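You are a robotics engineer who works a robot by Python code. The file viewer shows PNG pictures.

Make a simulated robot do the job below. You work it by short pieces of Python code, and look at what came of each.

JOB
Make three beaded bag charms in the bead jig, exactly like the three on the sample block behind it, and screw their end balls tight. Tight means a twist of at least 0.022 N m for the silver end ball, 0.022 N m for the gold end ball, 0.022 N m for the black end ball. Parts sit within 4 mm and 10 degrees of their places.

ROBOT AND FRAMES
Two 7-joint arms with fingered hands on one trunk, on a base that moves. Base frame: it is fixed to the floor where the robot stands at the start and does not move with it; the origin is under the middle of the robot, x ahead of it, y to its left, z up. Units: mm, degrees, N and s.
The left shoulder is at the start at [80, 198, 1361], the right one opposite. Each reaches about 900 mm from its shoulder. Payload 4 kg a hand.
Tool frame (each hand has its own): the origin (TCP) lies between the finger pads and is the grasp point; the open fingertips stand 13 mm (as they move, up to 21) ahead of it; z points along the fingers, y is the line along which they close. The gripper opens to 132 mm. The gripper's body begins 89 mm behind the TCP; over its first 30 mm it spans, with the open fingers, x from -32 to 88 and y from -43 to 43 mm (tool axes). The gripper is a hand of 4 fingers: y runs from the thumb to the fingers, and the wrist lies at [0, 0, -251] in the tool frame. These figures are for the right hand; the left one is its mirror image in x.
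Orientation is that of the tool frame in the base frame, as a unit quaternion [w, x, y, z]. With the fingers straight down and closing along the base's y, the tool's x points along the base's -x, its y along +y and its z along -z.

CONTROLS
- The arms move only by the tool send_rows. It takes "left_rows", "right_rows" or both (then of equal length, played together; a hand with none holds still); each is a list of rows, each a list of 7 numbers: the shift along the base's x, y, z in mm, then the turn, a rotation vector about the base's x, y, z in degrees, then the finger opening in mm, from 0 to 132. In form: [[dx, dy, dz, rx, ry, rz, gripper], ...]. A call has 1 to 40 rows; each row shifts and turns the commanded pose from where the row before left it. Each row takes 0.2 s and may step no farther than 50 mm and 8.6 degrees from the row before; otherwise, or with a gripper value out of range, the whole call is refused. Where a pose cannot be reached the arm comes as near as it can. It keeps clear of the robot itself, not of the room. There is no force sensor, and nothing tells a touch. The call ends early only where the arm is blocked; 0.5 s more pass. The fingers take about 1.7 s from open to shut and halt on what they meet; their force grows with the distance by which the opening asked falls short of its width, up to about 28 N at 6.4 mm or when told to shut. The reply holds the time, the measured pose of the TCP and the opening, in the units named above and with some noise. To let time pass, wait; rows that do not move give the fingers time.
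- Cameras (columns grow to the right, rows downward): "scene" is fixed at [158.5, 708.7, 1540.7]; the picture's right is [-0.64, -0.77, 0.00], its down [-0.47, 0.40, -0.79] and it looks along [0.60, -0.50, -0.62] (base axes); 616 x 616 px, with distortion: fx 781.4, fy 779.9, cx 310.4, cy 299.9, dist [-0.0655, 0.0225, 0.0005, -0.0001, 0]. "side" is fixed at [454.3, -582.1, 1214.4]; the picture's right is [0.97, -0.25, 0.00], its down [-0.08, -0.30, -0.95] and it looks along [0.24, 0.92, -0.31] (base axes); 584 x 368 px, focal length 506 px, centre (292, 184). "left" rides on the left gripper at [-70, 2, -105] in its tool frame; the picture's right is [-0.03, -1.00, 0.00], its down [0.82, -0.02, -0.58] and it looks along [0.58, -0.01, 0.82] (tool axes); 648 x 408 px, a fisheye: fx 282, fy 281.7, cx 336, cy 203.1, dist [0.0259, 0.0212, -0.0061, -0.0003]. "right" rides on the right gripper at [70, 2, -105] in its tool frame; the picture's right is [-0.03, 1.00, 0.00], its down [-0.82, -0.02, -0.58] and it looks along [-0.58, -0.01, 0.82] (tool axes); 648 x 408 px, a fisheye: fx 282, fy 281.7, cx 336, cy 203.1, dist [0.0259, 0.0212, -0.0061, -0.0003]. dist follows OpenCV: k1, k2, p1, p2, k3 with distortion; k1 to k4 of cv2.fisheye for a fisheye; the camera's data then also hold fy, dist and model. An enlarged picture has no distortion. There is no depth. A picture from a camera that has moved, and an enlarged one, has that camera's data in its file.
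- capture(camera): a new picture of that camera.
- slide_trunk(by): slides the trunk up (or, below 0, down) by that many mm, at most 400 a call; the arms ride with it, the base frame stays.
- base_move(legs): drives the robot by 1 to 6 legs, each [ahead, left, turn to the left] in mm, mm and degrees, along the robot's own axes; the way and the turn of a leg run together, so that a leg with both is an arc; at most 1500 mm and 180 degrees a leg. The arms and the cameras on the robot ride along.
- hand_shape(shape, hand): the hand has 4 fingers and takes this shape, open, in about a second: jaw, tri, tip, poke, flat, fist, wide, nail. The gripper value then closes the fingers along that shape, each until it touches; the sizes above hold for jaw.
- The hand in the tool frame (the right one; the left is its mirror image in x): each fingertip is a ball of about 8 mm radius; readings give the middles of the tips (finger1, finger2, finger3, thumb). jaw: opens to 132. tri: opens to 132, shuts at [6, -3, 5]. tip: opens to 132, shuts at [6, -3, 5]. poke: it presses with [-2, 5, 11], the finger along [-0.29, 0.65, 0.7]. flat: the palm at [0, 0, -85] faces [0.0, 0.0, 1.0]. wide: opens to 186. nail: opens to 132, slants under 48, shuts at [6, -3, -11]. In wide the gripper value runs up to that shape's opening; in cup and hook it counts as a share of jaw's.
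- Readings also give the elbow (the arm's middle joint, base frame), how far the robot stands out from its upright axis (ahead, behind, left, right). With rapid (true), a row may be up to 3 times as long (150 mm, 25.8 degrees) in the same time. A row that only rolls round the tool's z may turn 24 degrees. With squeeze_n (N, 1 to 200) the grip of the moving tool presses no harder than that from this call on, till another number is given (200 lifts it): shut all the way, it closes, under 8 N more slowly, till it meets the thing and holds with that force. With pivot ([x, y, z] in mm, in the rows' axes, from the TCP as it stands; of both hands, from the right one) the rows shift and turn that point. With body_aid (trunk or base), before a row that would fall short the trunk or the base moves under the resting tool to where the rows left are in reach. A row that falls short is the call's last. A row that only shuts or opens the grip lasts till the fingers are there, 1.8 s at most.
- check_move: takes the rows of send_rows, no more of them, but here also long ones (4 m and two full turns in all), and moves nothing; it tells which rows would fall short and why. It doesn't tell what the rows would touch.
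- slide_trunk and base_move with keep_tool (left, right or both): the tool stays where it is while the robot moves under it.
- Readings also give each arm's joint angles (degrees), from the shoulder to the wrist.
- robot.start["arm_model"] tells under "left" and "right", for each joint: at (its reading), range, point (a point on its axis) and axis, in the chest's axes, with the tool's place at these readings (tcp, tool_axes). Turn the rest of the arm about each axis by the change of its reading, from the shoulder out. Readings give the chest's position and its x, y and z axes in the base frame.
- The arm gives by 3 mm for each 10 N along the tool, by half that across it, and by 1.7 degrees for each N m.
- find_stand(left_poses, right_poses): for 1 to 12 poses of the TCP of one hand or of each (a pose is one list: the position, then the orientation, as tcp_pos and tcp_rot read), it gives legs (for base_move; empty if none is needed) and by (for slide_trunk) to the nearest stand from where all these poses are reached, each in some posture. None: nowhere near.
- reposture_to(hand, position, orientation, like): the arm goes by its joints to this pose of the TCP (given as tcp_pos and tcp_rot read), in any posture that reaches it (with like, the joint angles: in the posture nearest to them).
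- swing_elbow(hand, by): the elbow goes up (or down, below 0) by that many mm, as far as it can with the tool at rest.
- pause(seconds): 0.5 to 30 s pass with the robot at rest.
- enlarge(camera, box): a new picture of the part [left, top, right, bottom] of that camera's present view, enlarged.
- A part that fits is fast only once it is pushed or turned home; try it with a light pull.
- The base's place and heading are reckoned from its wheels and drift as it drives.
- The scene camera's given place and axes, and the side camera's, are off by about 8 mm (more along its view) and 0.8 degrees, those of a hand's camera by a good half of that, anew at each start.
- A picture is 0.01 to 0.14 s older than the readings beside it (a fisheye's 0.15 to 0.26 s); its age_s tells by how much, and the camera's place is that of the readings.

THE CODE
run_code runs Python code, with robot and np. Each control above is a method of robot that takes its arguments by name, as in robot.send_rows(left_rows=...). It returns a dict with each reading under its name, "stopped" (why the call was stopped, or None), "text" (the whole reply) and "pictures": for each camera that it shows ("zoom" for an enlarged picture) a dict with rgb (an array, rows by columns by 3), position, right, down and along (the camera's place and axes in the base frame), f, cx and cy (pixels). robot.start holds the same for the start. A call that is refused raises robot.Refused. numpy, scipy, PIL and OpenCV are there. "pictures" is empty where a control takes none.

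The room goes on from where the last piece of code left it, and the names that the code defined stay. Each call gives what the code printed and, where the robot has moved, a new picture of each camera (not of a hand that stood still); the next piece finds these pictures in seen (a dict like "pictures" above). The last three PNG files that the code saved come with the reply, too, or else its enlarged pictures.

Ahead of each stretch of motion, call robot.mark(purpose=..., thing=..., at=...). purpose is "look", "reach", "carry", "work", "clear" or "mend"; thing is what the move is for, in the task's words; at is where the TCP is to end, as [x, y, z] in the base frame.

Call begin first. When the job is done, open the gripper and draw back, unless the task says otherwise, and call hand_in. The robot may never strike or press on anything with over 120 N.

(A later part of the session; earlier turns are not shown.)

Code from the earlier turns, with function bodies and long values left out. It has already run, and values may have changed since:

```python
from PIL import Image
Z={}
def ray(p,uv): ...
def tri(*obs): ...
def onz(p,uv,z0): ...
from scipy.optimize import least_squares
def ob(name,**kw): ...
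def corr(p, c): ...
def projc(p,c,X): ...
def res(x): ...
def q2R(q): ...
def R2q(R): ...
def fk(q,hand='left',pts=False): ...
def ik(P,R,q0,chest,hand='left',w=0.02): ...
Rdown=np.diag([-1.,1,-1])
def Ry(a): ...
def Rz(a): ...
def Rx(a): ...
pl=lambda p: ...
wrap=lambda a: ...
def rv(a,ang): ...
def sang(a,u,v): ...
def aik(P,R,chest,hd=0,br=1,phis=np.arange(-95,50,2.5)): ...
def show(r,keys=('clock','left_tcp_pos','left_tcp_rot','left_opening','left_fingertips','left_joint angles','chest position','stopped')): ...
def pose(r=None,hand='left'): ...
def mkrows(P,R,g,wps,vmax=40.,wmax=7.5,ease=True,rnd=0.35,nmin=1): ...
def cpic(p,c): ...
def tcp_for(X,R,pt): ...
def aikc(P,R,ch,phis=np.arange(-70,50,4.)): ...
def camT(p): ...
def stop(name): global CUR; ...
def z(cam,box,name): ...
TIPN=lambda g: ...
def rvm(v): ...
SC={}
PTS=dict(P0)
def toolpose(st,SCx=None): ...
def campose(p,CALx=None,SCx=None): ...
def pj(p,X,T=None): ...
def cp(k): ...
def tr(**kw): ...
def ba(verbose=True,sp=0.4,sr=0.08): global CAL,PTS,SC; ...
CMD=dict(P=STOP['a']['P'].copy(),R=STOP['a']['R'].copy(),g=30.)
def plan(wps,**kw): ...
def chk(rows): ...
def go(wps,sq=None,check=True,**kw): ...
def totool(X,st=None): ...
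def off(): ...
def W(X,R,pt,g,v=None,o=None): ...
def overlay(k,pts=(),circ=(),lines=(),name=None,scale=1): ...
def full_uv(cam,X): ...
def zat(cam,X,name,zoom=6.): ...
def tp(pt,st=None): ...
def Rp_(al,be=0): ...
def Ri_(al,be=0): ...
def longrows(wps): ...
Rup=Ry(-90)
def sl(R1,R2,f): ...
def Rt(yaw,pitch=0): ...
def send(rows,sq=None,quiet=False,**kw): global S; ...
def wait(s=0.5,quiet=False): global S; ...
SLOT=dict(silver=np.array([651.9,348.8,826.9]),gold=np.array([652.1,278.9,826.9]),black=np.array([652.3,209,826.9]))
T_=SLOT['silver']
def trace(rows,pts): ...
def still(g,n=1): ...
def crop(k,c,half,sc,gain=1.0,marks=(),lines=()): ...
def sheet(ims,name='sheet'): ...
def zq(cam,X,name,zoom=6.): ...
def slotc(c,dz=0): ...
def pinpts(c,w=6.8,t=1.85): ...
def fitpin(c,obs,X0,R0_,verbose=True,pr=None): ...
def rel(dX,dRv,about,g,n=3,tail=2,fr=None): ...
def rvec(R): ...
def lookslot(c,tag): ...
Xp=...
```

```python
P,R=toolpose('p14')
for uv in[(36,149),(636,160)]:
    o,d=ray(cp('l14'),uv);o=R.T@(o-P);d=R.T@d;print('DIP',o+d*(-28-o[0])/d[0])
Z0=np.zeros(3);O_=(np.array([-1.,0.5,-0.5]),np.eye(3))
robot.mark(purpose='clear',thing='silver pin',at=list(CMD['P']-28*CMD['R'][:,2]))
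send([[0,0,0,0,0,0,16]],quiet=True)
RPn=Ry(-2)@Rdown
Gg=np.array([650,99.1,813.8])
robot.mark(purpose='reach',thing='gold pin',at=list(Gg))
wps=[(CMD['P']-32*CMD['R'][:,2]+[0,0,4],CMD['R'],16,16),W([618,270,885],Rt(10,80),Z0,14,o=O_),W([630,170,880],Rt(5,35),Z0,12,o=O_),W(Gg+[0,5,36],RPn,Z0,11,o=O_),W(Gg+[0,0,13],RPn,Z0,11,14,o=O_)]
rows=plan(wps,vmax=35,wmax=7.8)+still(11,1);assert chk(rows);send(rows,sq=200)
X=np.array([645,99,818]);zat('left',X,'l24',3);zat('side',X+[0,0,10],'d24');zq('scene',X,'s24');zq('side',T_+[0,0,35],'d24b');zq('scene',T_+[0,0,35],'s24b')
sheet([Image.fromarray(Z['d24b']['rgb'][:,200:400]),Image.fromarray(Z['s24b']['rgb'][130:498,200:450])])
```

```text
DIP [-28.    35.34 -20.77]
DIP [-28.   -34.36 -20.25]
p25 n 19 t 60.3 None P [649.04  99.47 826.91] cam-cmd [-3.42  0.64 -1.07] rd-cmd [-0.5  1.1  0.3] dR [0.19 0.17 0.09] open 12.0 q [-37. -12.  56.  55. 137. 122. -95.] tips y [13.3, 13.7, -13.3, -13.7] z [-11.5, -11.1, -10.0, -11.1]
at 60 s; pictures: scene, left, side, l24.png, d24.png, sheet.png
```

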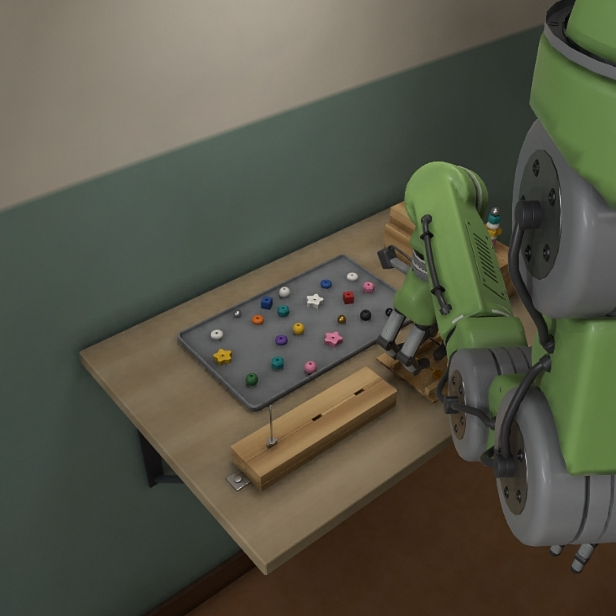

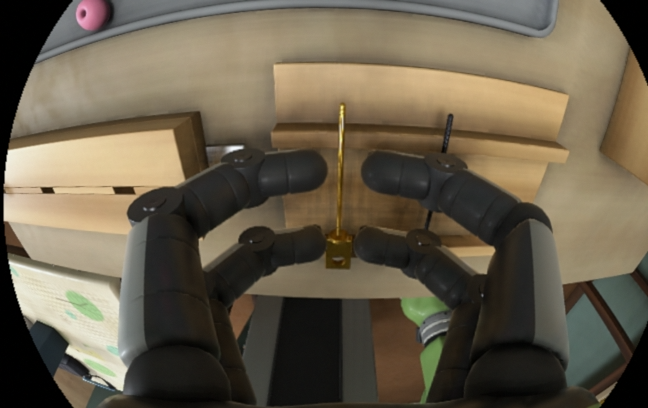

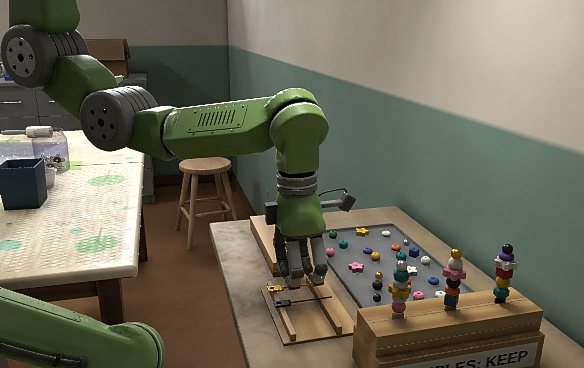

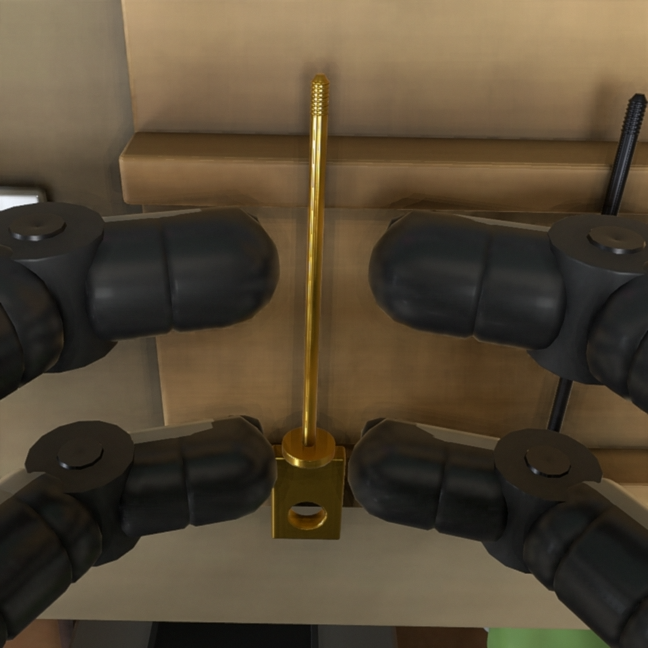

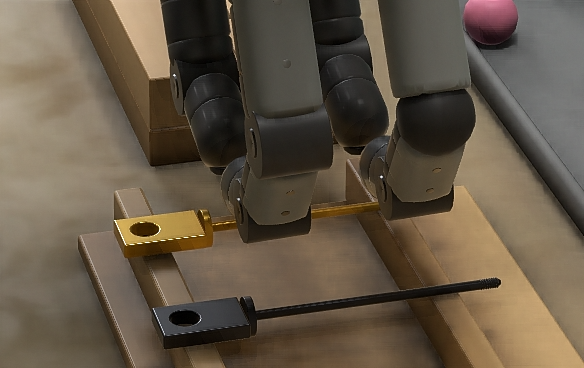

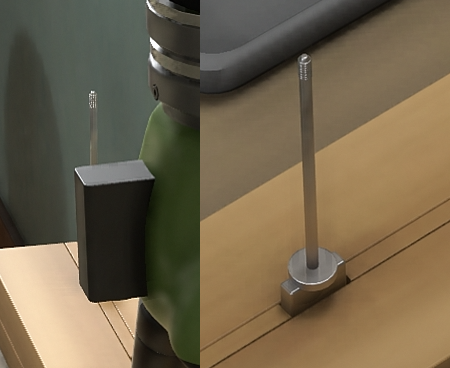

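```python
def pnp(obs=(),tobs=(),st=None,sp=.9,sr=.25):
    """refine the present tool pose. obs: (pic, world point, uv) in hand pictures; tobs: (pic, tool point, uv) in fixed pictures"""
    st=st or CUR
    def res(x):
        SCx={st:x};r=[]
        for k,X,uv in obs: r+=list((pj(Z[k],PTS[X] if isinstance(X,str) else X,campose(Z[k],None,SCx))-uv)/1.5)
        P,R=toolpose(st,SCx)
        for k,t,uv in tobs: r+=list((pj(Z[k],P+R@np.array(t,float))-uv)/1.5)
        return np.r_[r,x/([sp]*3+[sr]*3)]
    s=least_squares(res,np.zeros(6),loss='soft_l1');SC[st]=s.x
    P,R=toolpose(st);print('corr',s.x,'res',s.fun[:-6].round(1),'P',P,'P-cmd',P-CMD['P'],'dR',rvec(R@CMD['R'].T))
pnp([('l24','gtip',(320,75)),('l24','ghole',(308,517)),('l24','ktip',(641,94))],[('d24',(-18,13.5,-11),(356,117)),('d24',(18,13.5,-11),(219,136))])
print(tr(d24b=(292.5,92),s24b=(305,186)))
```

```text
corr [ 1.22 -0.86 -0.7   0.03 -0.16  0.06] res [ 1.7 -0.2  0.1 -1.7 -0.2 -0.6  3.9  0.4  8.   1.1] P [650.26  98.61 826.22] P-cmd [-0.74  0.01 -1.08] dR [0.22 0.01 0.15]
(array([651.95, 348.52, 895.02]), [0.2, 0.2])
at 60 s; pictures: none, as the robot has not moved
```

```python
d=np.array([650,99.15,813.6])-toolpose(CUR)[0]
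send([list(d*f)+[0,0,0,11] for f in (.3,.4,.3)]+still(11,1)+still(0,1),sq=5)
wait(0.6)
zat('left',X,'l26',3);zat('side',X+[0,0,5],'d26');
```

```text
p26 n 5 t 62.4 None P [649.   100.44 813.71] cam-cmd [-2.24  1.03 -1.16] rd-cmd [-1.24  1.56 -0.78] dR [ 0.17  0.16 -0.14] open 0.1 q [-37. -11.  54.  55. 138. 119. -94.] tips y [6.2, 6.5, -6.0, -7.0] z [-10.8, -11.2, -11.6, -10.8]
p27 t 63.0 P [649.15 100.33 813.66] open 0.1 tips y [6.2, 6.5, -6.0, -7.0] z [-10.8, -11.2, -11.6, -10.8]
at 63 s; pictures: scene, left, side, l26.png, d26.png
```

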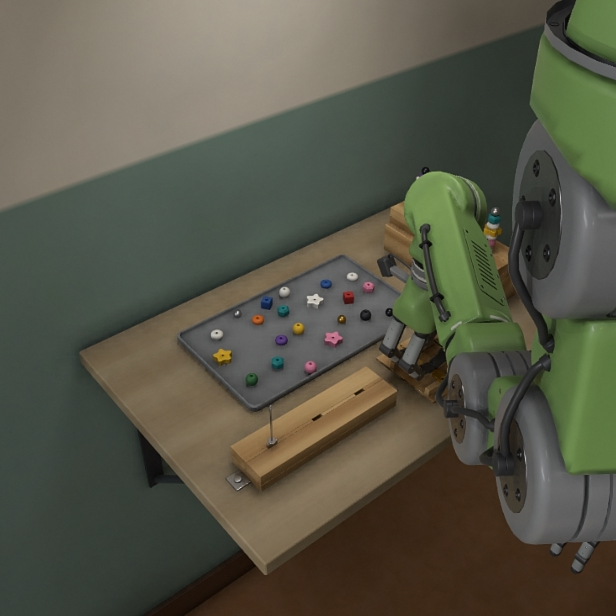

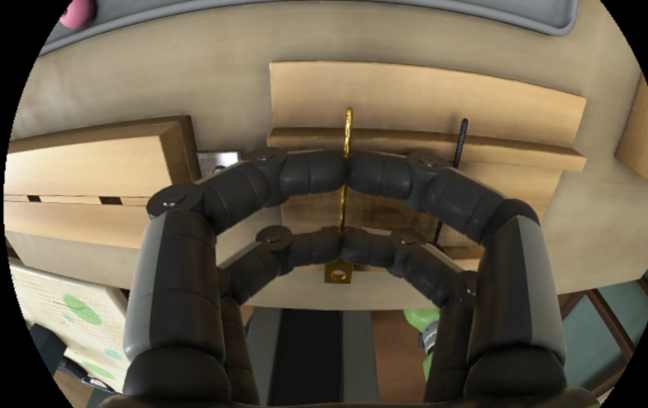

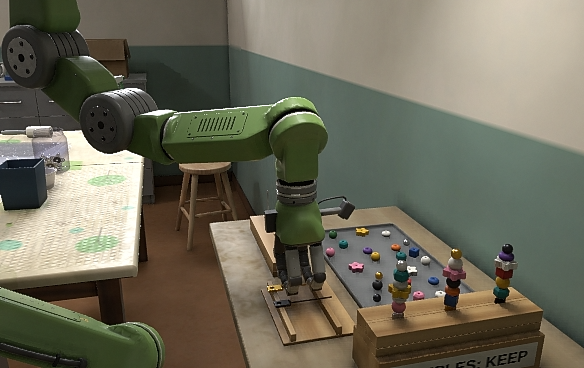

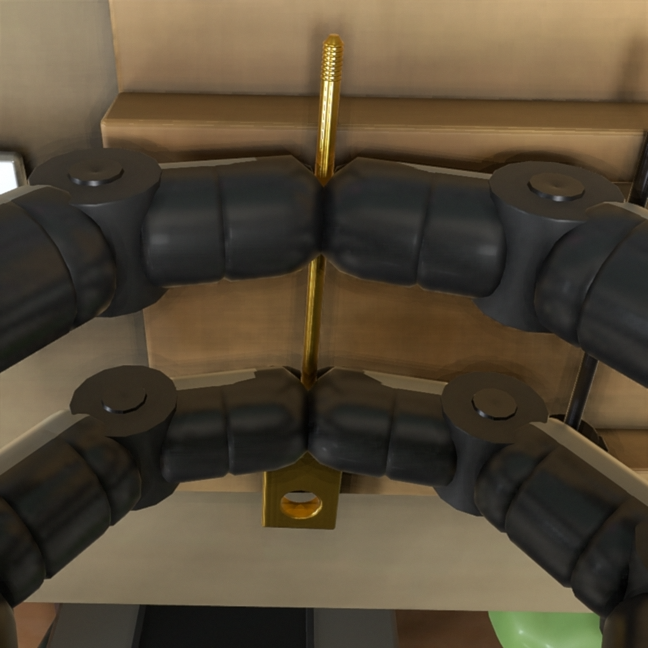

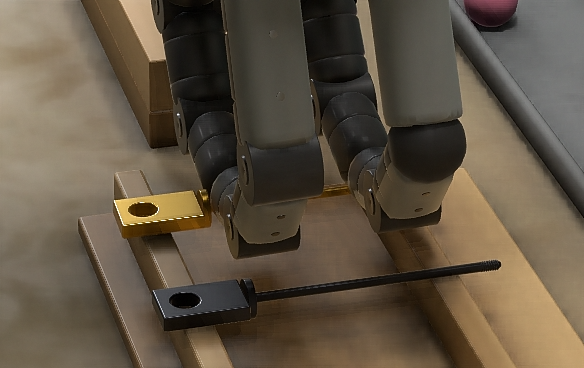

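```python
T_=SLOT['gold']
robot.mark(purpose='carry',thing='gold pin',at=list(T_+[6,0,35]))
send([[0,0,d,0,0,0,0] for d in (4,8,8,0,0)])
X=np.array([645,99,838]);zat('left',X,'l28',3);zat('side',X,'d28');zq('scene',X,'s28');
```

```text
p28 n 5 t 64.0 None P [648.87 100.31 834.6 ] cam-cmd [-2.69  1.27 -0.09] rd-cmd [-1.04  1.06 -0.08] dR [0.17 0.14 0.01] open 0.1 q [-37. -12.  58.  56. 136. 123. -96.] tips y [6.2, 6.5, -6.0, -7.0] z [-10.8, -11.2, -11.6, -10.8]
at 64 s; pictures: scene, left, side, l28.png, d28.png
```

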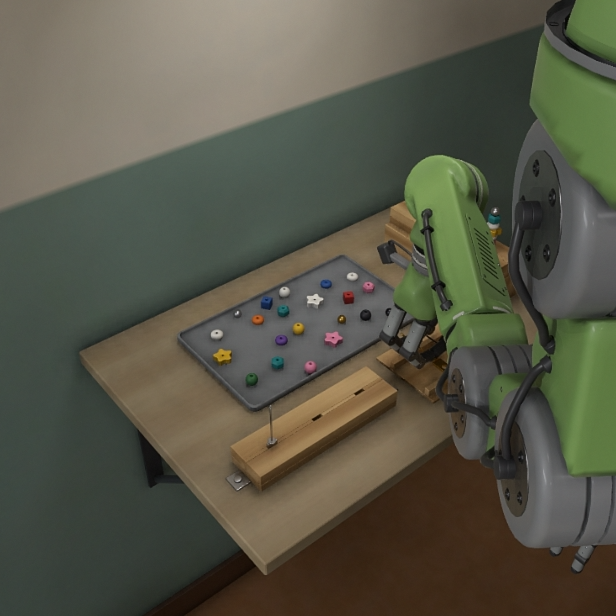

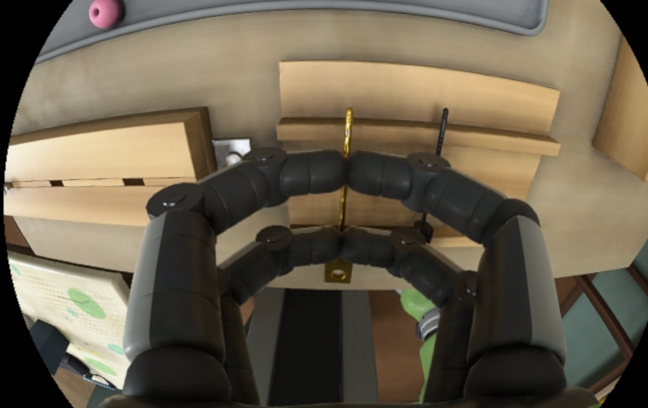

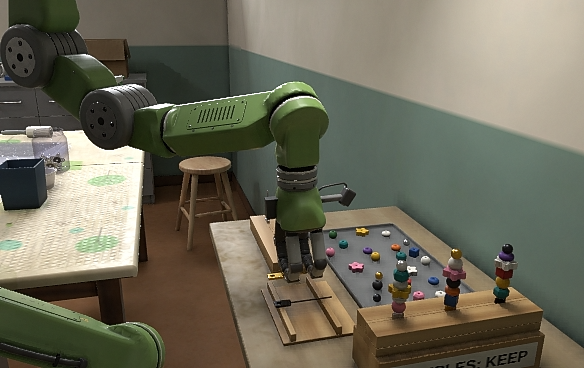

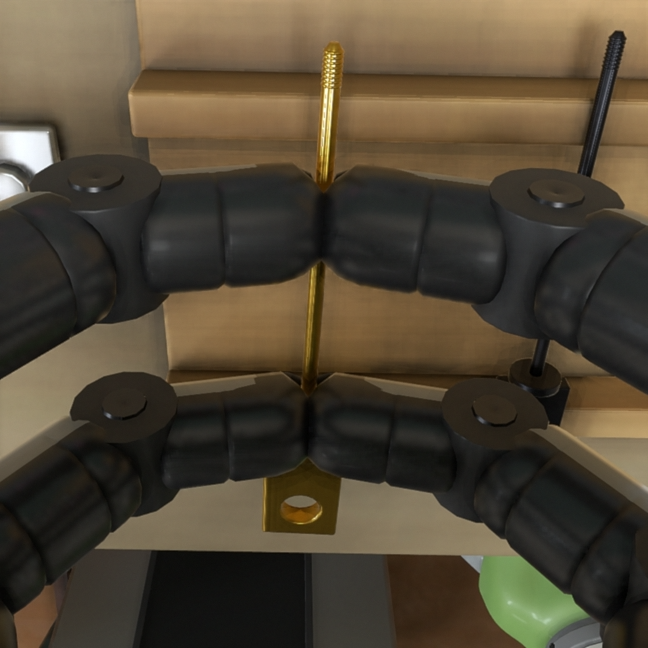

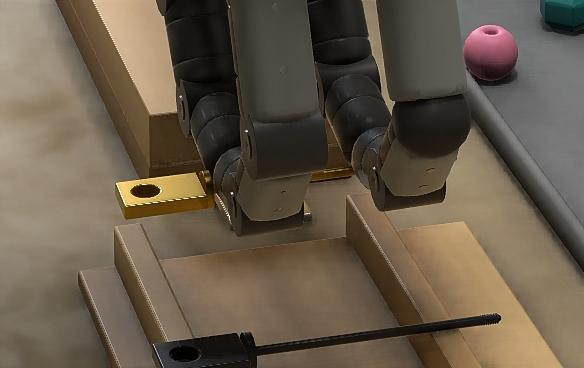

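```python
Xp,Rpin,hc=fitpin('gold',[('l28','rp',(265,531)),('l28','rm',(335,534)),('l28','hole',(301,508)),('l28','tip',(334,43)),('l28','axis',(315,325)),('l28',PTS['ktip'],(619,31)),('d28','hole',(146,190)),('d28','rp',(116,181)),('d28','rm',(125,207)),('d28','rmb',(126,219)),('d28','fm',(207,197)),('d28','axis',(335,174))],[599,99,838],np.eye(3))
P,R=toolpose(CUR);pin_t=R.T@(Xp-P-hc);pin_R=R.T@Rpin
print('in tool',pin_t,pin_R);Rh=Rup@pin_R.T
o_=(np.array([-1.3,0.6,0.]),np.eye(3))
wps=[W([648,125,868],Rt(3,15),Z0,0,o=o_),W(T_+[-6,-85,26],Rz(4)@Ry(25)@Rh,pin_t,0,o=o_),W(T_+[0,-10,16],Rh,pin_t,0,o=o_),W(T_+[0,0,4.5],Rh,pin_t,0,10,o=o_)]
rows=plan(wps,vmax=30,wmax=7.5)+still(0,2);print(trace(rows,[pin_t])[::2,0].round());assert chk(rows)
send(rows)
lookslot('gold','29');Image.fromarray(Z['s29']['rgb']).save('s29.png')
```

```text
pin end [599.59 100.36 839.1 ] axis [100.   -2.2   1.2] width dir [  2.2 100.    1.8] hand corr [ 1.25 -0.51  0.82 -0.02 -0.1   0.05] res [-0.8  0.6  0.3 -0.3  0.3 -0.1  0.2  0.4  0.6  0.4 -0.7  0.5  0.5 -0.7  0.   0.2 -0.4 -0.6  0.4  2.5 -0.6 -0.3]
in tool [50.38  0.59 -5.32] [[-1.   -0.02 -0.02]
 [-0.02  1.   -0.01]
 [ 0.02 -0.01 -1.  ]]
[[600. 103. 842.]
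 [601. 125. 858.]
 [611. 145. 856.]
 [624. 164. 853.]
 [639. 184. 852.]
 [649. 215. 849.]
 [652. 256. 844.]
 [653. 276. 834.]
 [653. 278. 831.]]
p29 n 18 t 68.3 None P [656.25 278.55 881.33] cam-cmd [-2.51 -0.38 -0.52] rd-cmd [-0.4  -0.08 -0.57] dR [ 0.01 -0.14 -0.  ] open 0.1 q [-34. -40.  14.  93.  46.  47.  28.] tips y [4.6, 6.5, -6.0, -6.4] z [-12.4, -11.2, -11.6, -11.4]
d29 crop origin 268 182 scale 8
l29 crop origin 225 238 scale 3
at 68 s; pictures: scene, left, side, sheet.png, s29.png
```

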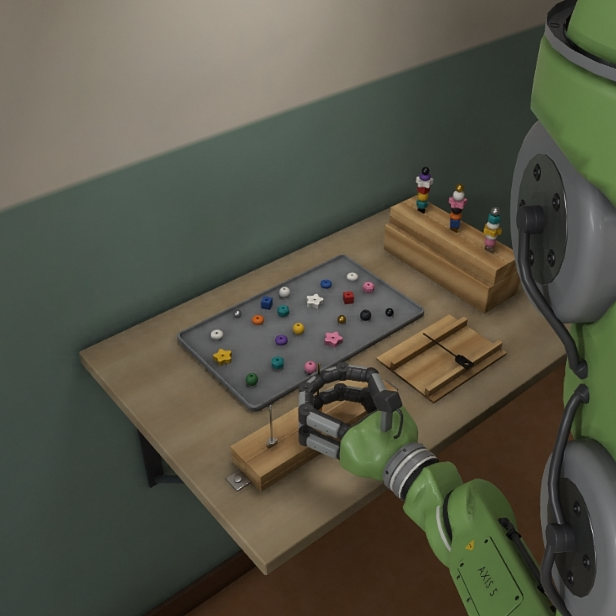

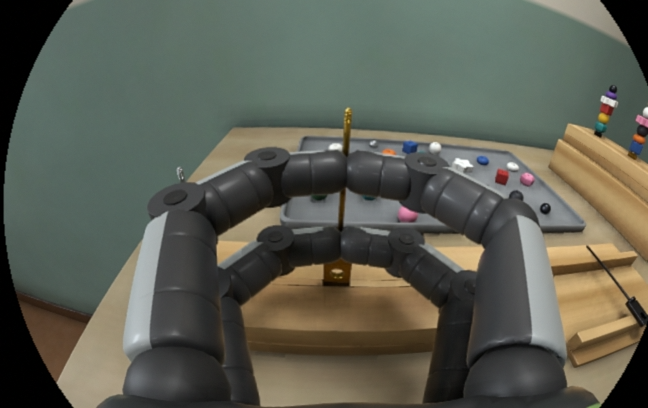

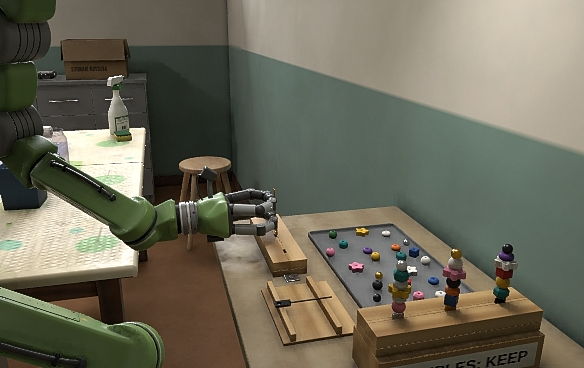

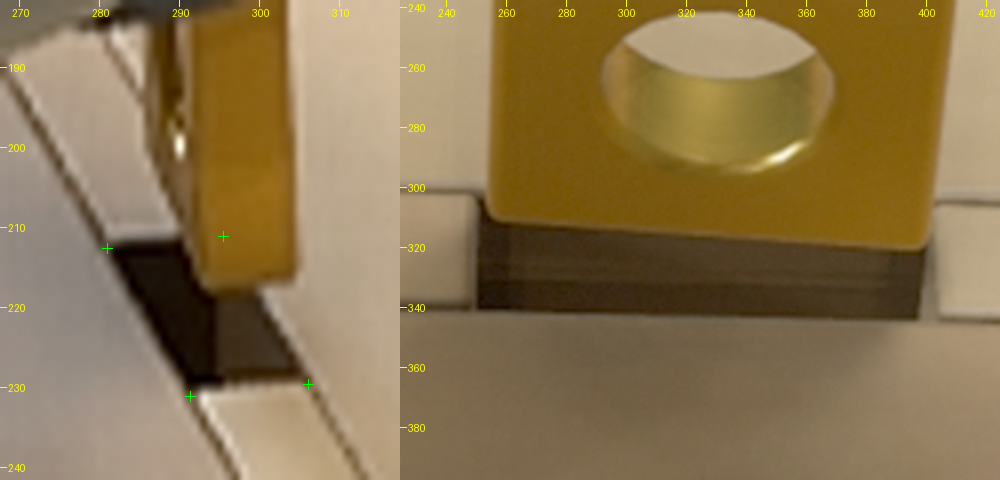

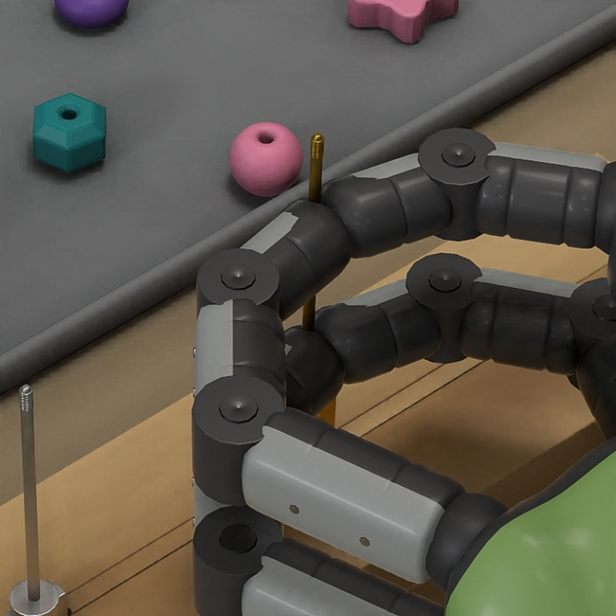

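```python
SLOT['gold']=np.array([652.15,279.4,826.9]);T_=SLOT['gold'];sc_=slotc('gold')
Xp,Rpin,hc=fitpin('gold',[('l29',sc_[0],(249,302)),('l29',sc_[1],(403,305)),('l29',sc_[2],(404,344.5)),('l29',sc_[3],(248,341)),('l29','rp',(253,311)),('l29','rm',(401,321)),
 ('d29','rm',(293,218)),('d29','rmb',(304.7,217)),('d29','rp',(286,198)),('s29','tip',(318,135)),('s29','axis',(309,310))],T_+[0,0,4],Rup)
dRv=rvec(Rup@Rpin.T);print('offset to slot',Xp-T_,dRv)
```

```text
pin end [652.19 279.47 830.6 ] axis [ -2.1  -1.5 100. ] width dir [  1.7 100.    1.6] hand corr [-0.    0.59 -1.14  0.04  0.06  0.03] res [ 0.4  0.4 -0.8  0.5  0.1  0.4  0.1  0.6  0.8 -0.7 -1.1 -2.8 -1.   0.9 -1.1  0.6 -2.8  3.4  0.   0.   0. ]
offset to slot [0.04 0.07 3.7 ] [-0.89  1.2   1.  ]
at 68 s; pictures: none, as the robot has not moved
```

```python
def fitpin(c,obs,X0,R0_,verbose=True,pr=None):
    M=pinpts(c)
    def res(x):
        R=rvm(x[3:6])@R0_;r=[];E=X0+x[:3]
        for k,n,uv in obs:
            T=campose(Z[k]);s_=1.
            if Z[k]['cam']=='left':
                c0=toolpose(Z[k]['stop'])[0];Q=rvm(x[9:12]);T=(c0+Q@(T[0]-c0)+x[6:9],Q@T[1]);s_=.8
            if not isinstance(n,str): r+=list((pj(Z[k],n,T)-uv)*s_)
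            elif n=='axis':
                a,b=pj(Z[k],E+R@[25,0,0],T),pj(Z[k],E+R@[80,0,0],T);d=(b-a)/np.linalg.norm(b-a);e=np.array(uv)-a;r.append((d[0]*e[1]-d[1]*e[0])*s_)
            else: r+=list((pj(Z[k],E+R@M[n],T)-uv)*s_)
        return np.r_[r,x[6:9]/.9,x[9:12]/.3,x[3:6]/(pr or 20)]
    X0=np.array(X0,float)
    s=least_squares(res,np.zeros(12),diff_step=None,method='lm')
    R=rvm(s.x[3:6])@R0_
    if verbose:print('pin end',X0+s.x[:3],'axis',R[:,0].round(3)*100,'width dir',R[:,1].round(3)*100,'hand corr',s.x[6:12],'res',s.fun[:-9].round(1))
    return X0+s.x[:3],R,s.x[6:9]
Xp,Rpin,hc=fitpin('gold',[('l29',sc_[0],(249,302)),('l29',sc_[1],(403,305)),('l29',sc_[2],(404,344.5)),('l29',sc_[3],(248,341)),('l29','rp',(253,311)),('l29','rm',(401,321)),
 ('d29','rm',(293,218)),('d29','rmb',(304.7,217)),('d29','rp',(286,198)),('s29','tip',(318,135)),('s29','axis',(309,310))],T_+[0,0,4],Rup)
dRv=rvec(Rup@Rpin.T);print('offset to slot',Xp-T_,dRv)
```

```text
pin end [652.13 279.44 830.55] axis [ -2.   -1.6 100. ] width dir [ 4.1 99.9  1.6] hand corr [ 0.2   0.6  -1.27  0.04  0.13  0.04] res [ 0.6  0.6 -0.9  0.9  0.3  0.7  0.2  0.9  1.1 -1.2 -1.4 -1.7 -1.7  1.1 -1.7  0.9 -2.5  3.5  0.  -0.1 -0.1]
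offset to slot [-0.02  0.04  3.65] [-0.92  1.12  2.34]
at 68 s; pictures: none, as the robot has not moved
```

```python
send(rel([-0.3,-0.3,-2.0],[-0.9,1.1,2.9],Xp-hc,0,n=2))
lookslot('gold','30')
```

```text
p30 n 4 t 69.2 None P [657.56 279.47 879.66] cam-cmd [-1.02 -0.25  0.33] rd-cmd [-0.54  0.2  -0.58] dR [ 0.26 -0.22 -0.01] open 0.1 q [-39. -40.  16.  92.  53.  52.  20.] tips y [4.6, 6.5, -6.0, -6.4] z [-12.4, -11.2, -11.6, -11.4]
d30 crop origin 268 182 scale 8
l30 crop origin 222 236 scale 3
at 69 s; pictures: scene, left, side, sheet.png
```

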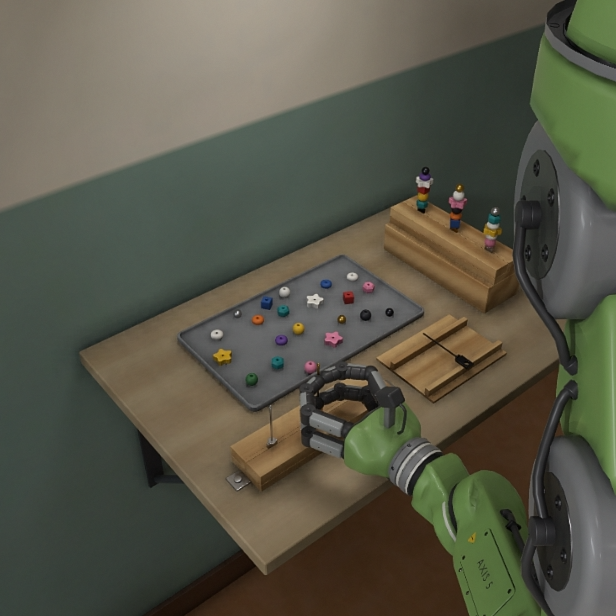

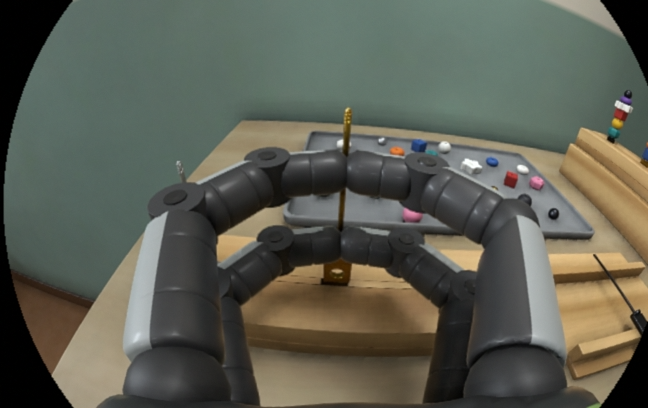

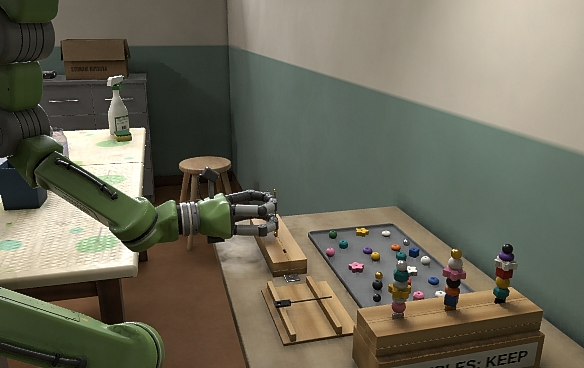

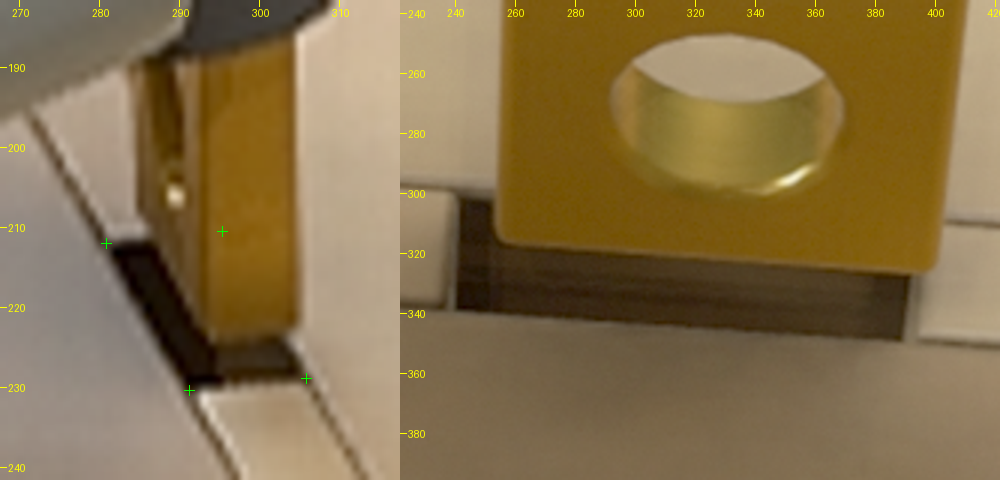

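```python
send([[0,1.0,-0.3,0,0,0,0],[0,0,-0.5,0,0,0,0],[0,0,-1.3,0,0,0,0],[0,0,-2.0,0,0,0,0]]+still(0,1))
lookslot('gold','31')
```

```text
p31 n 5 t 70.4 None P [657.52 280.76 875.45] cam-cmd [-1.6   0.13 -0.68] rd-cmd [-0.04  0.4   0.22] dR [ 0.24 -0.16 -0.06] open 0.1 q [-38. -40.  15.  92.  52.  52.  21.] tips y [4.6, 6.5, -6.0, -6.4] z [-12.4, -11.2, -11.6, -11.4]
d31 crop origin 268 182 scale 8
l31 crop origin 220 237 scale 3
at 70 s; pictures: scene, left, side, sheet.png
```

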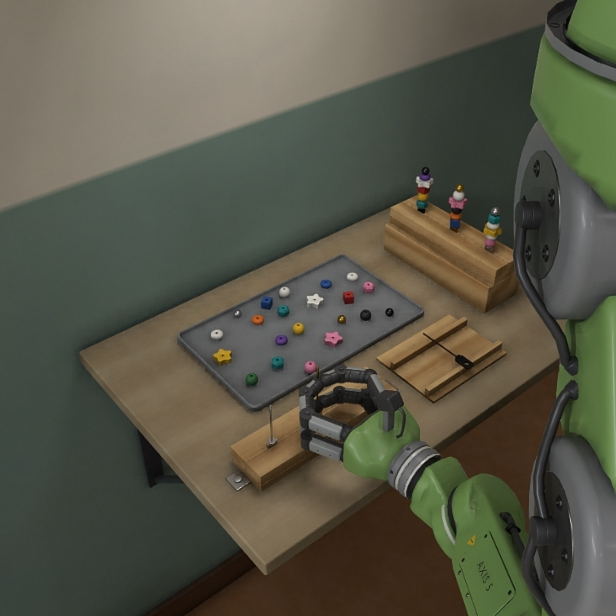

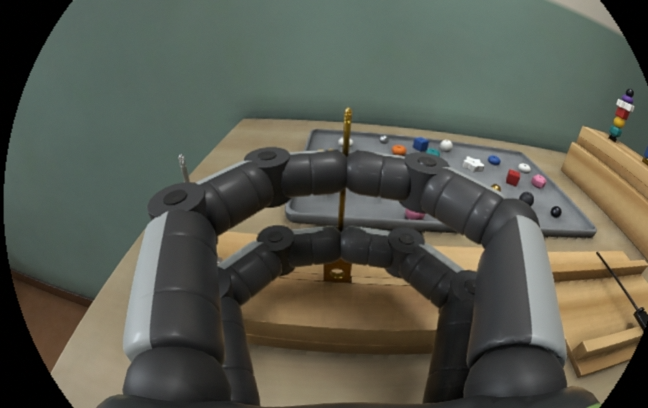

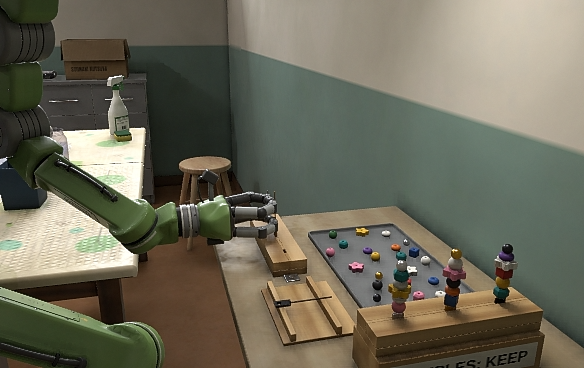

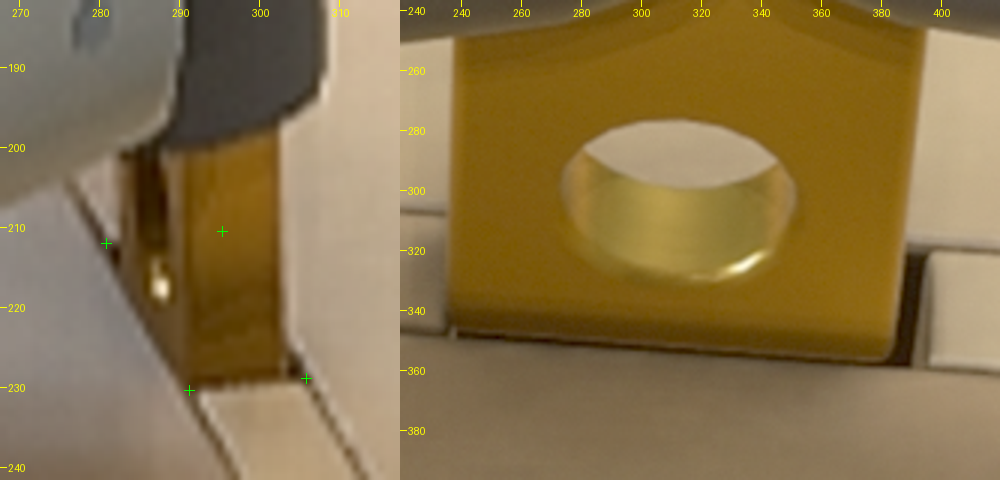

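```python
send([[0.1,-0.15,-d,0,0,0,0] for d in (2.5,4.3,4.5,2.5)]+still(0,2))
zat('side',T_+[0,0,35],'d32');zq('scene',T_+[0,0,45],'s32');
```

```text
p32 n 6 t 71.7 None P [658.1  280.45 861.07] cam-cmd [-1.03 -0.1  -1.64] rd-cmd [-0.24  1.2   0.02] dR [ 0.12 -0.12 -0.  ] open 0.1 q [-38. -38.  14.  89.  49.  53.  24.] tips y [4.6, 4.8, -5.6, -6.0] z [-12.4, -12.5, -10.7, -12.0]
at 72 s; pictures: scene, left, side, d32.png
```

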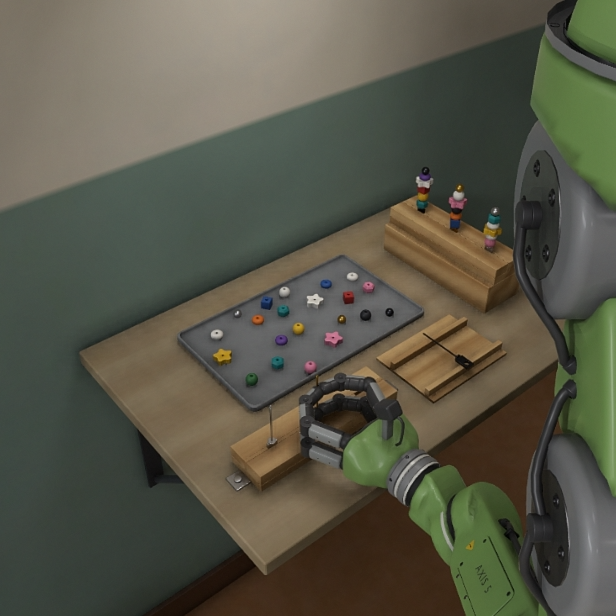

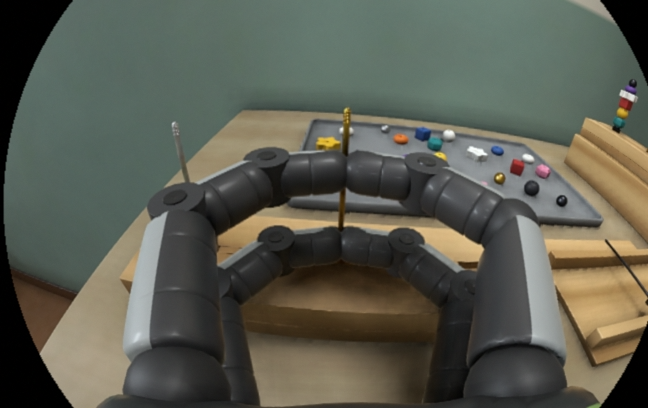

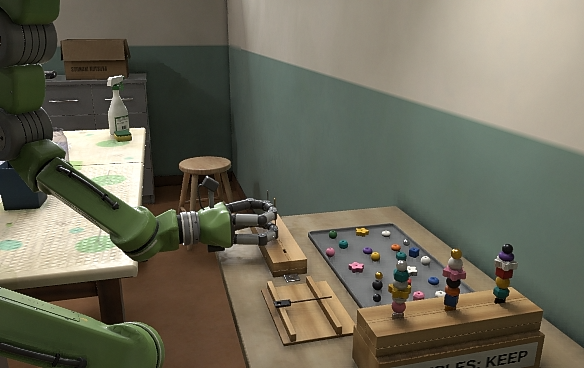

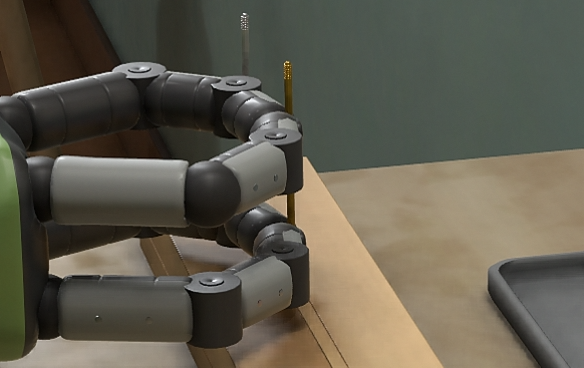

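```python
robot.mark(purpose='clear',thing='gold pin',at=list(CMD['P']-28*CMD['R'][:,2]))
Gg=np.array([650,54.15,813.7])
send([[0,0,0,0,0,0,16]],quiet=True)
robot.mark(purpose='reach',thing='black pin',at=list(Gg))
wps=[(CMD['P']-32*CMD['R'][:,2]+[0,0,4],CMD['R'],16,16),W([618,205,885],Rt(6,78),Z0,14,o=O_),W([630,115,878],Rt(3,33),Z0,12,o=O_),W(Gg+[0,5,36],RPn,Z0,11,o=O_),W(Gg+[0,0,11],RPn,Z0,11,14,o=O_)]
rows=plan(wps,vmax=35,wmax=7.8)+still(11,2);assert chk(rows);send(rows,sq=200)
X=np.array([645,54,818]);zat('left',X,'l34',3);zat('side',X+[0,0,10],'d34');zq('side',T_+[0,0,35],'d34b');zq('scene',T_+[0,0,35],'s34b')
sheet([Image.fromarray(Z['d34b']['rgb'][:,200:400]),Image.fromarray(Z['s34b']['rgb'][130:498,200:450])])
```

```text
p34 n 20 t 78.0 None P [650.52  55.35 824.04] cam-cmd [-0.45  1.96 -1.42] rd-cmd [-0.5   1.45 -0.9 ] dR [ 0.14  0.13 -0.13] open 12.0 q [-42.  -0.  43.  59. 136. 124. -92.] tips y [15.1, 14.0, -14.4, -14.3] z [-10.2, -10.2, -11.3, -11.6]
at 78 s; pictures: scene, left, side, l34.png, d34.png, sheet.png
```

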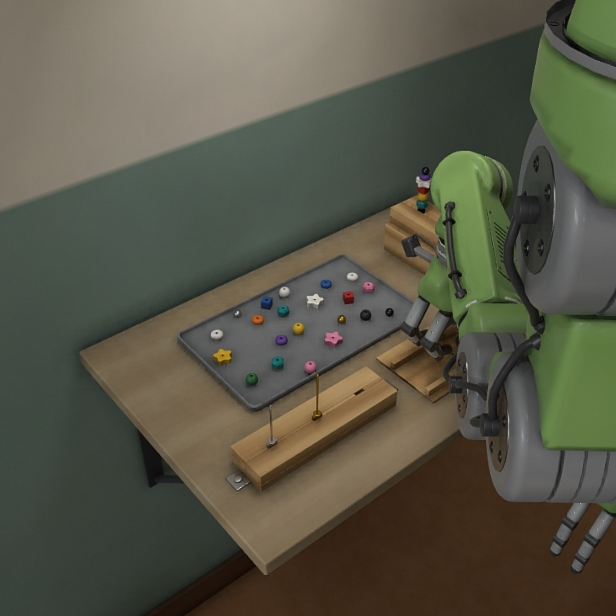

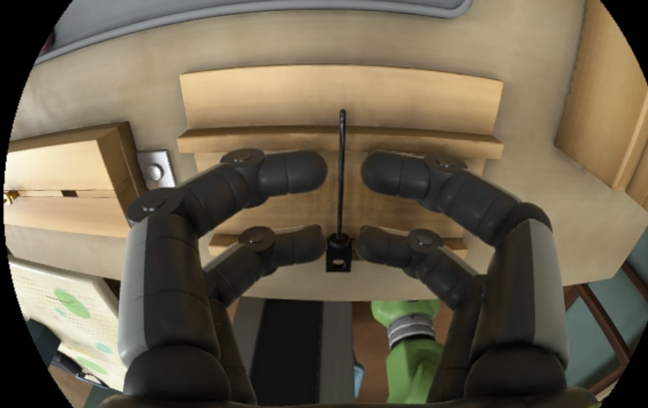

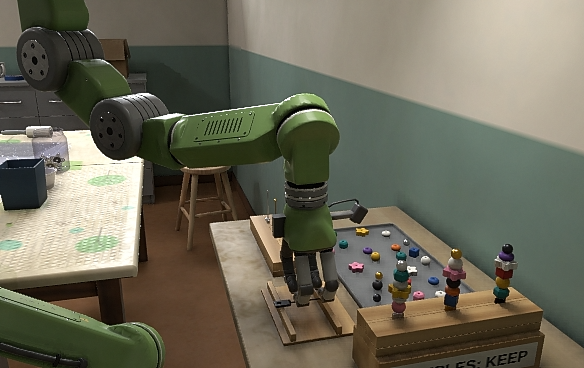

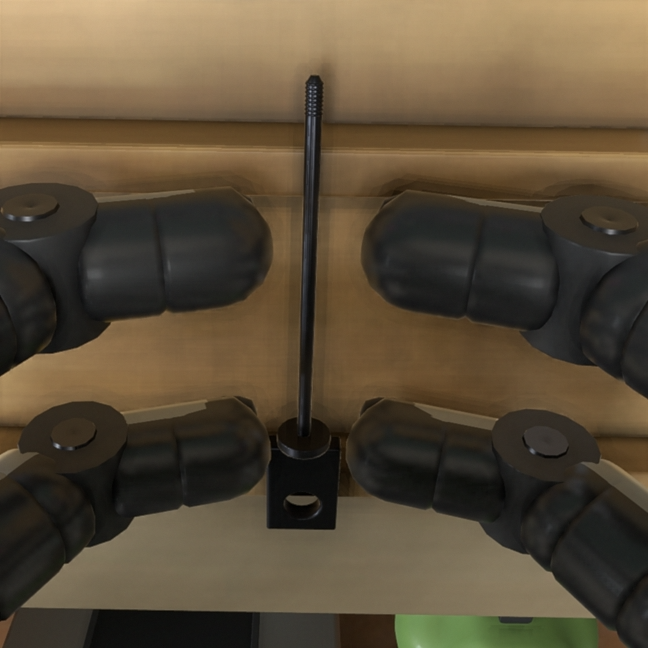

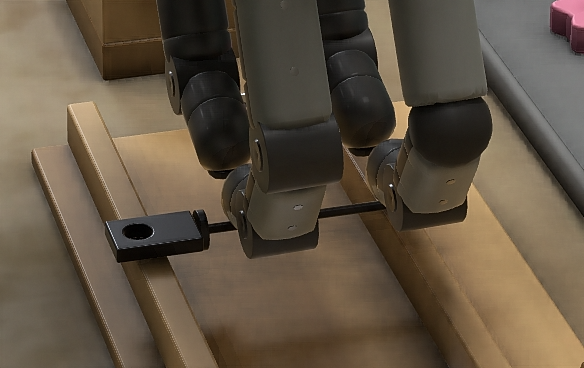

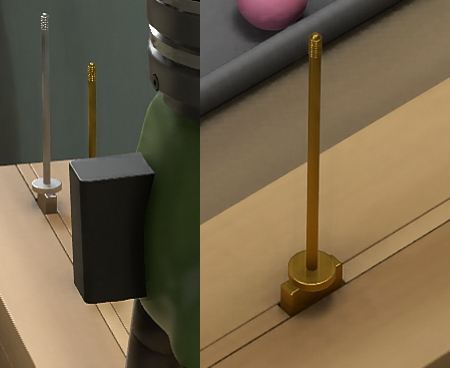

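```python
print('gold tip',tr(d34b=(292,62),s34b=(316,164)))
pnp([('l34','ktip',(315,76)),('l34','khole',(302,507))],[('d34',(-18,14,-11),(366,113)),('d34',(18,14,-11),(224,137))])
d=np.array([650,54.0,813.6])-toolpose(CUR)[0];print(d)
send([list(d*f)+[0,0,0,11] for f in (.3,.4,.3)]+still(11,1)+still(0,3),sq=5)
T_=SLOT['black']
robot.mark(purpose='carry',thing='black pin',at=list(T_+[6,0,35]))
send([[0,0,d,0,0,0,0] for d in (4,8,8,0,0)])
X=np.array([645,54,838]);zat('left',X,'l36',3);zat('side',X,'d36');
```

```text
gold tip (array([651.93, 278.56, 901.98]), [0.1, 0.1])
corr [ 0.76 -1.59  0.59 -0.01 -0.24  0.06] res [ 0.5 -0.5  0.6 -1.8  0.9  2.   4.3  0.6] P [651.29  53.76 824.63] P-cmd [ 0.29  0.11 -0.57] dR [ 0.13 -0.11 -0.07]
[ -1.29   0.24 -11.03]
p35 n 7 t 80.2 None P [648.36  54.69 813.92] cam-cmd [-1.99  0.39 -0.13] rd-cmd [-0.71  1.21 -0.37] dR [ 0.15  0.09 -0.08] open 0.1 q [-42.  -0.  41.  59. 137. 122. -91.] tips y [6.2, 6.2, -6.1, -6.2] z [-10.6, -10.7, -11.0, -10.8]
p36 n 5 t 81.3 None P [648.8   54.05 835.  ] cam-cmd [-2.12  0.1   0.23] rd-cmd [0.29 0.21 1.43] dR [ 0.11  0.05 -0.08] open 0.1 q [-42.  -1.  44.  59. 134. 126. -93.] tips y [6.2, 6.2, -6.1, -6.8] z [-10.6, -10.7, -11.0, -11.3]
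at 81 s; pictures: scene, left, side, l36.png, d36.png
```

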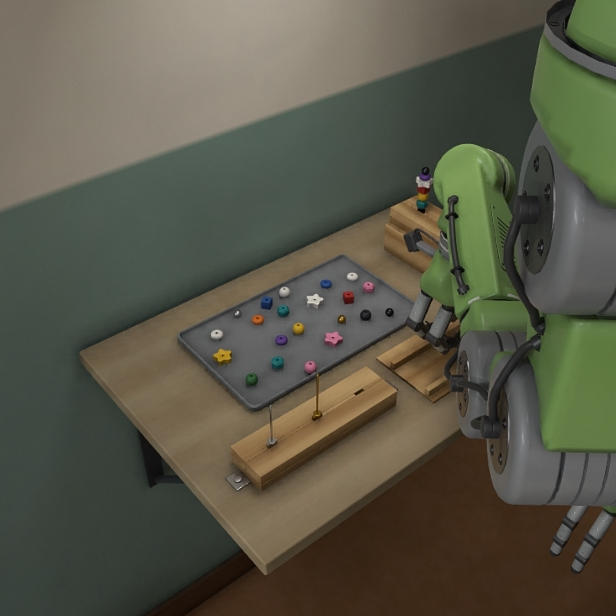

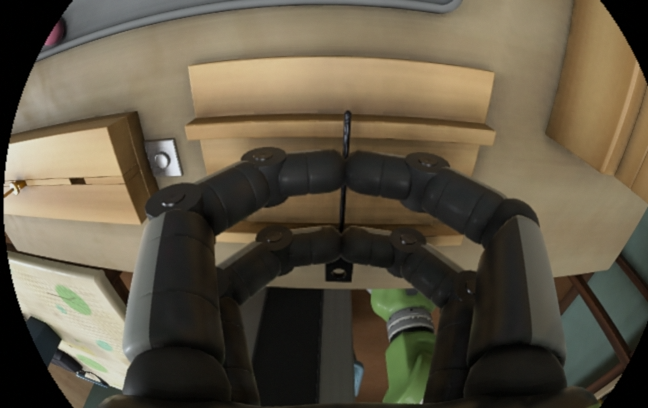

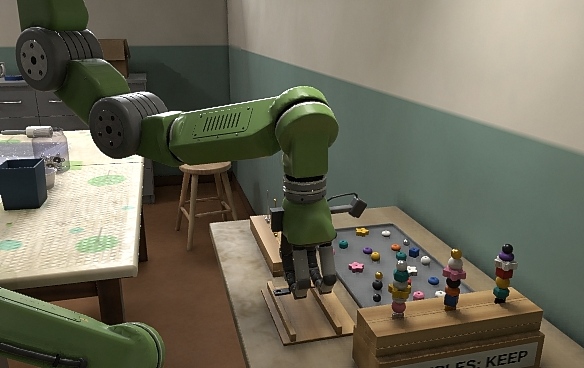

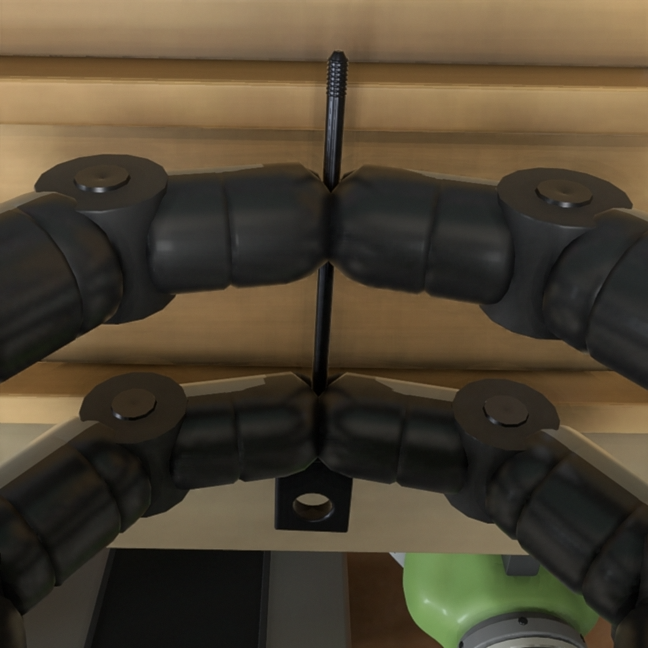

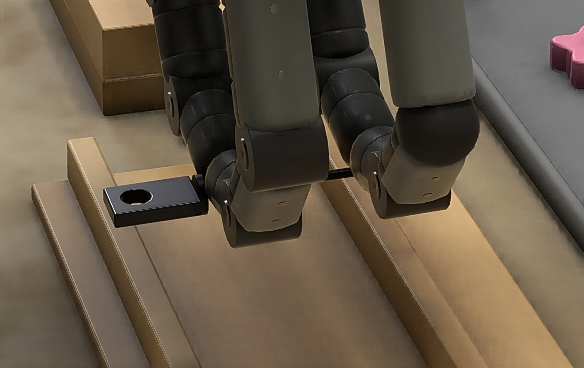

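```python
Xp,Rpin,hc=fitpin('black',[('l36','rp',(276,529)),('l36','rm',(348,532)),('l36','hole',(313,506)),('l36','tip',(339,52)),('l36','axis',(323,325)),('d36','hole',(136,196)),('d36','rp',(103,188)),('d36','rm',(114,214)),('d36','rmb',(115,227)),('d36','fm',(202,203)),('d36','axis',(340,174))],[599,54,838],np.eye(3))
P,R=toolpose(CUR);pin_t=R.T@(Xp-P-hc);pin_R=R.T@Rpin
print('in tool',pin_t,pin_R);Rh=rvm([-0.9,1.1,0.5])@Rup@pin_R.T
o_=(np.array([-0.9,0.9,-0.6]),np.eye(3))
wps=[W([648,75,868],Rt(2,15),Z0,0,o=o_),W(T_+[-6,-70,26],Rz(2)@Ry(25)@Rh,pin_t,0,o=o_),W(T_+[0,-10,16],Rh,pin_t,0,o=o_),W(T_+[0,0,3.5],Rh,pin_t,0,10,o=o_)]
rows=plan(wps,vmax=30,wmax=7.5)+still(0,2);print(trace(rows,[pin_t])[::3,0].round());assert chk(rows)
send(rows)
lookslot('black','37')
```

```text
pin end [598.5   54.15 837.86] axis [100.   -1.2   2.2] width dir [  1.2 100.   -1.5] hand corr [-0.26 -0.11 -0.46  0.01 -0.08  0.01] res [-0.2  0.1 -0.1 -0.1  0.2 -0.3 -0.1  0.2 -0.2 -0.   0.7 -0.4 -0.7  0.2  0.1 -0.3  0.7  0.5 -1.5 -0.5]
in tool [49.9   0.15 -5.02] [[-1.   -0.01 -0.01]
 [-0.01  1.    0.02]
 [ 0.01  0.02 -1.  ]]
[[599.  57. 842.]
 [607.  87. 857.]
 [628. 116. 853.]
 [648. 152. 850.]
 [653. 200. 840.]
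 [653. 208. 831.]]
p37 n 17 t 85.4 None P [657.48 211.2  879.67] cam-cmd [-1.92  0.42 -0.91] rd-cmd [-0.28  3.22 -1.44] dR [0.04 0.28 0.09] open 0.1 q [-56. -33.  16.  89.  61.  69.   3.] tips y [4.7, 6.2, -4.8, -5.6] z [-12.3, -10.7, -10.7, -12.3]
d37 crop origin 268 181 scale 8
l37 crop origin 219 240 scale 3
at 85 s; pictures: scene, left, side, sheet.png
```

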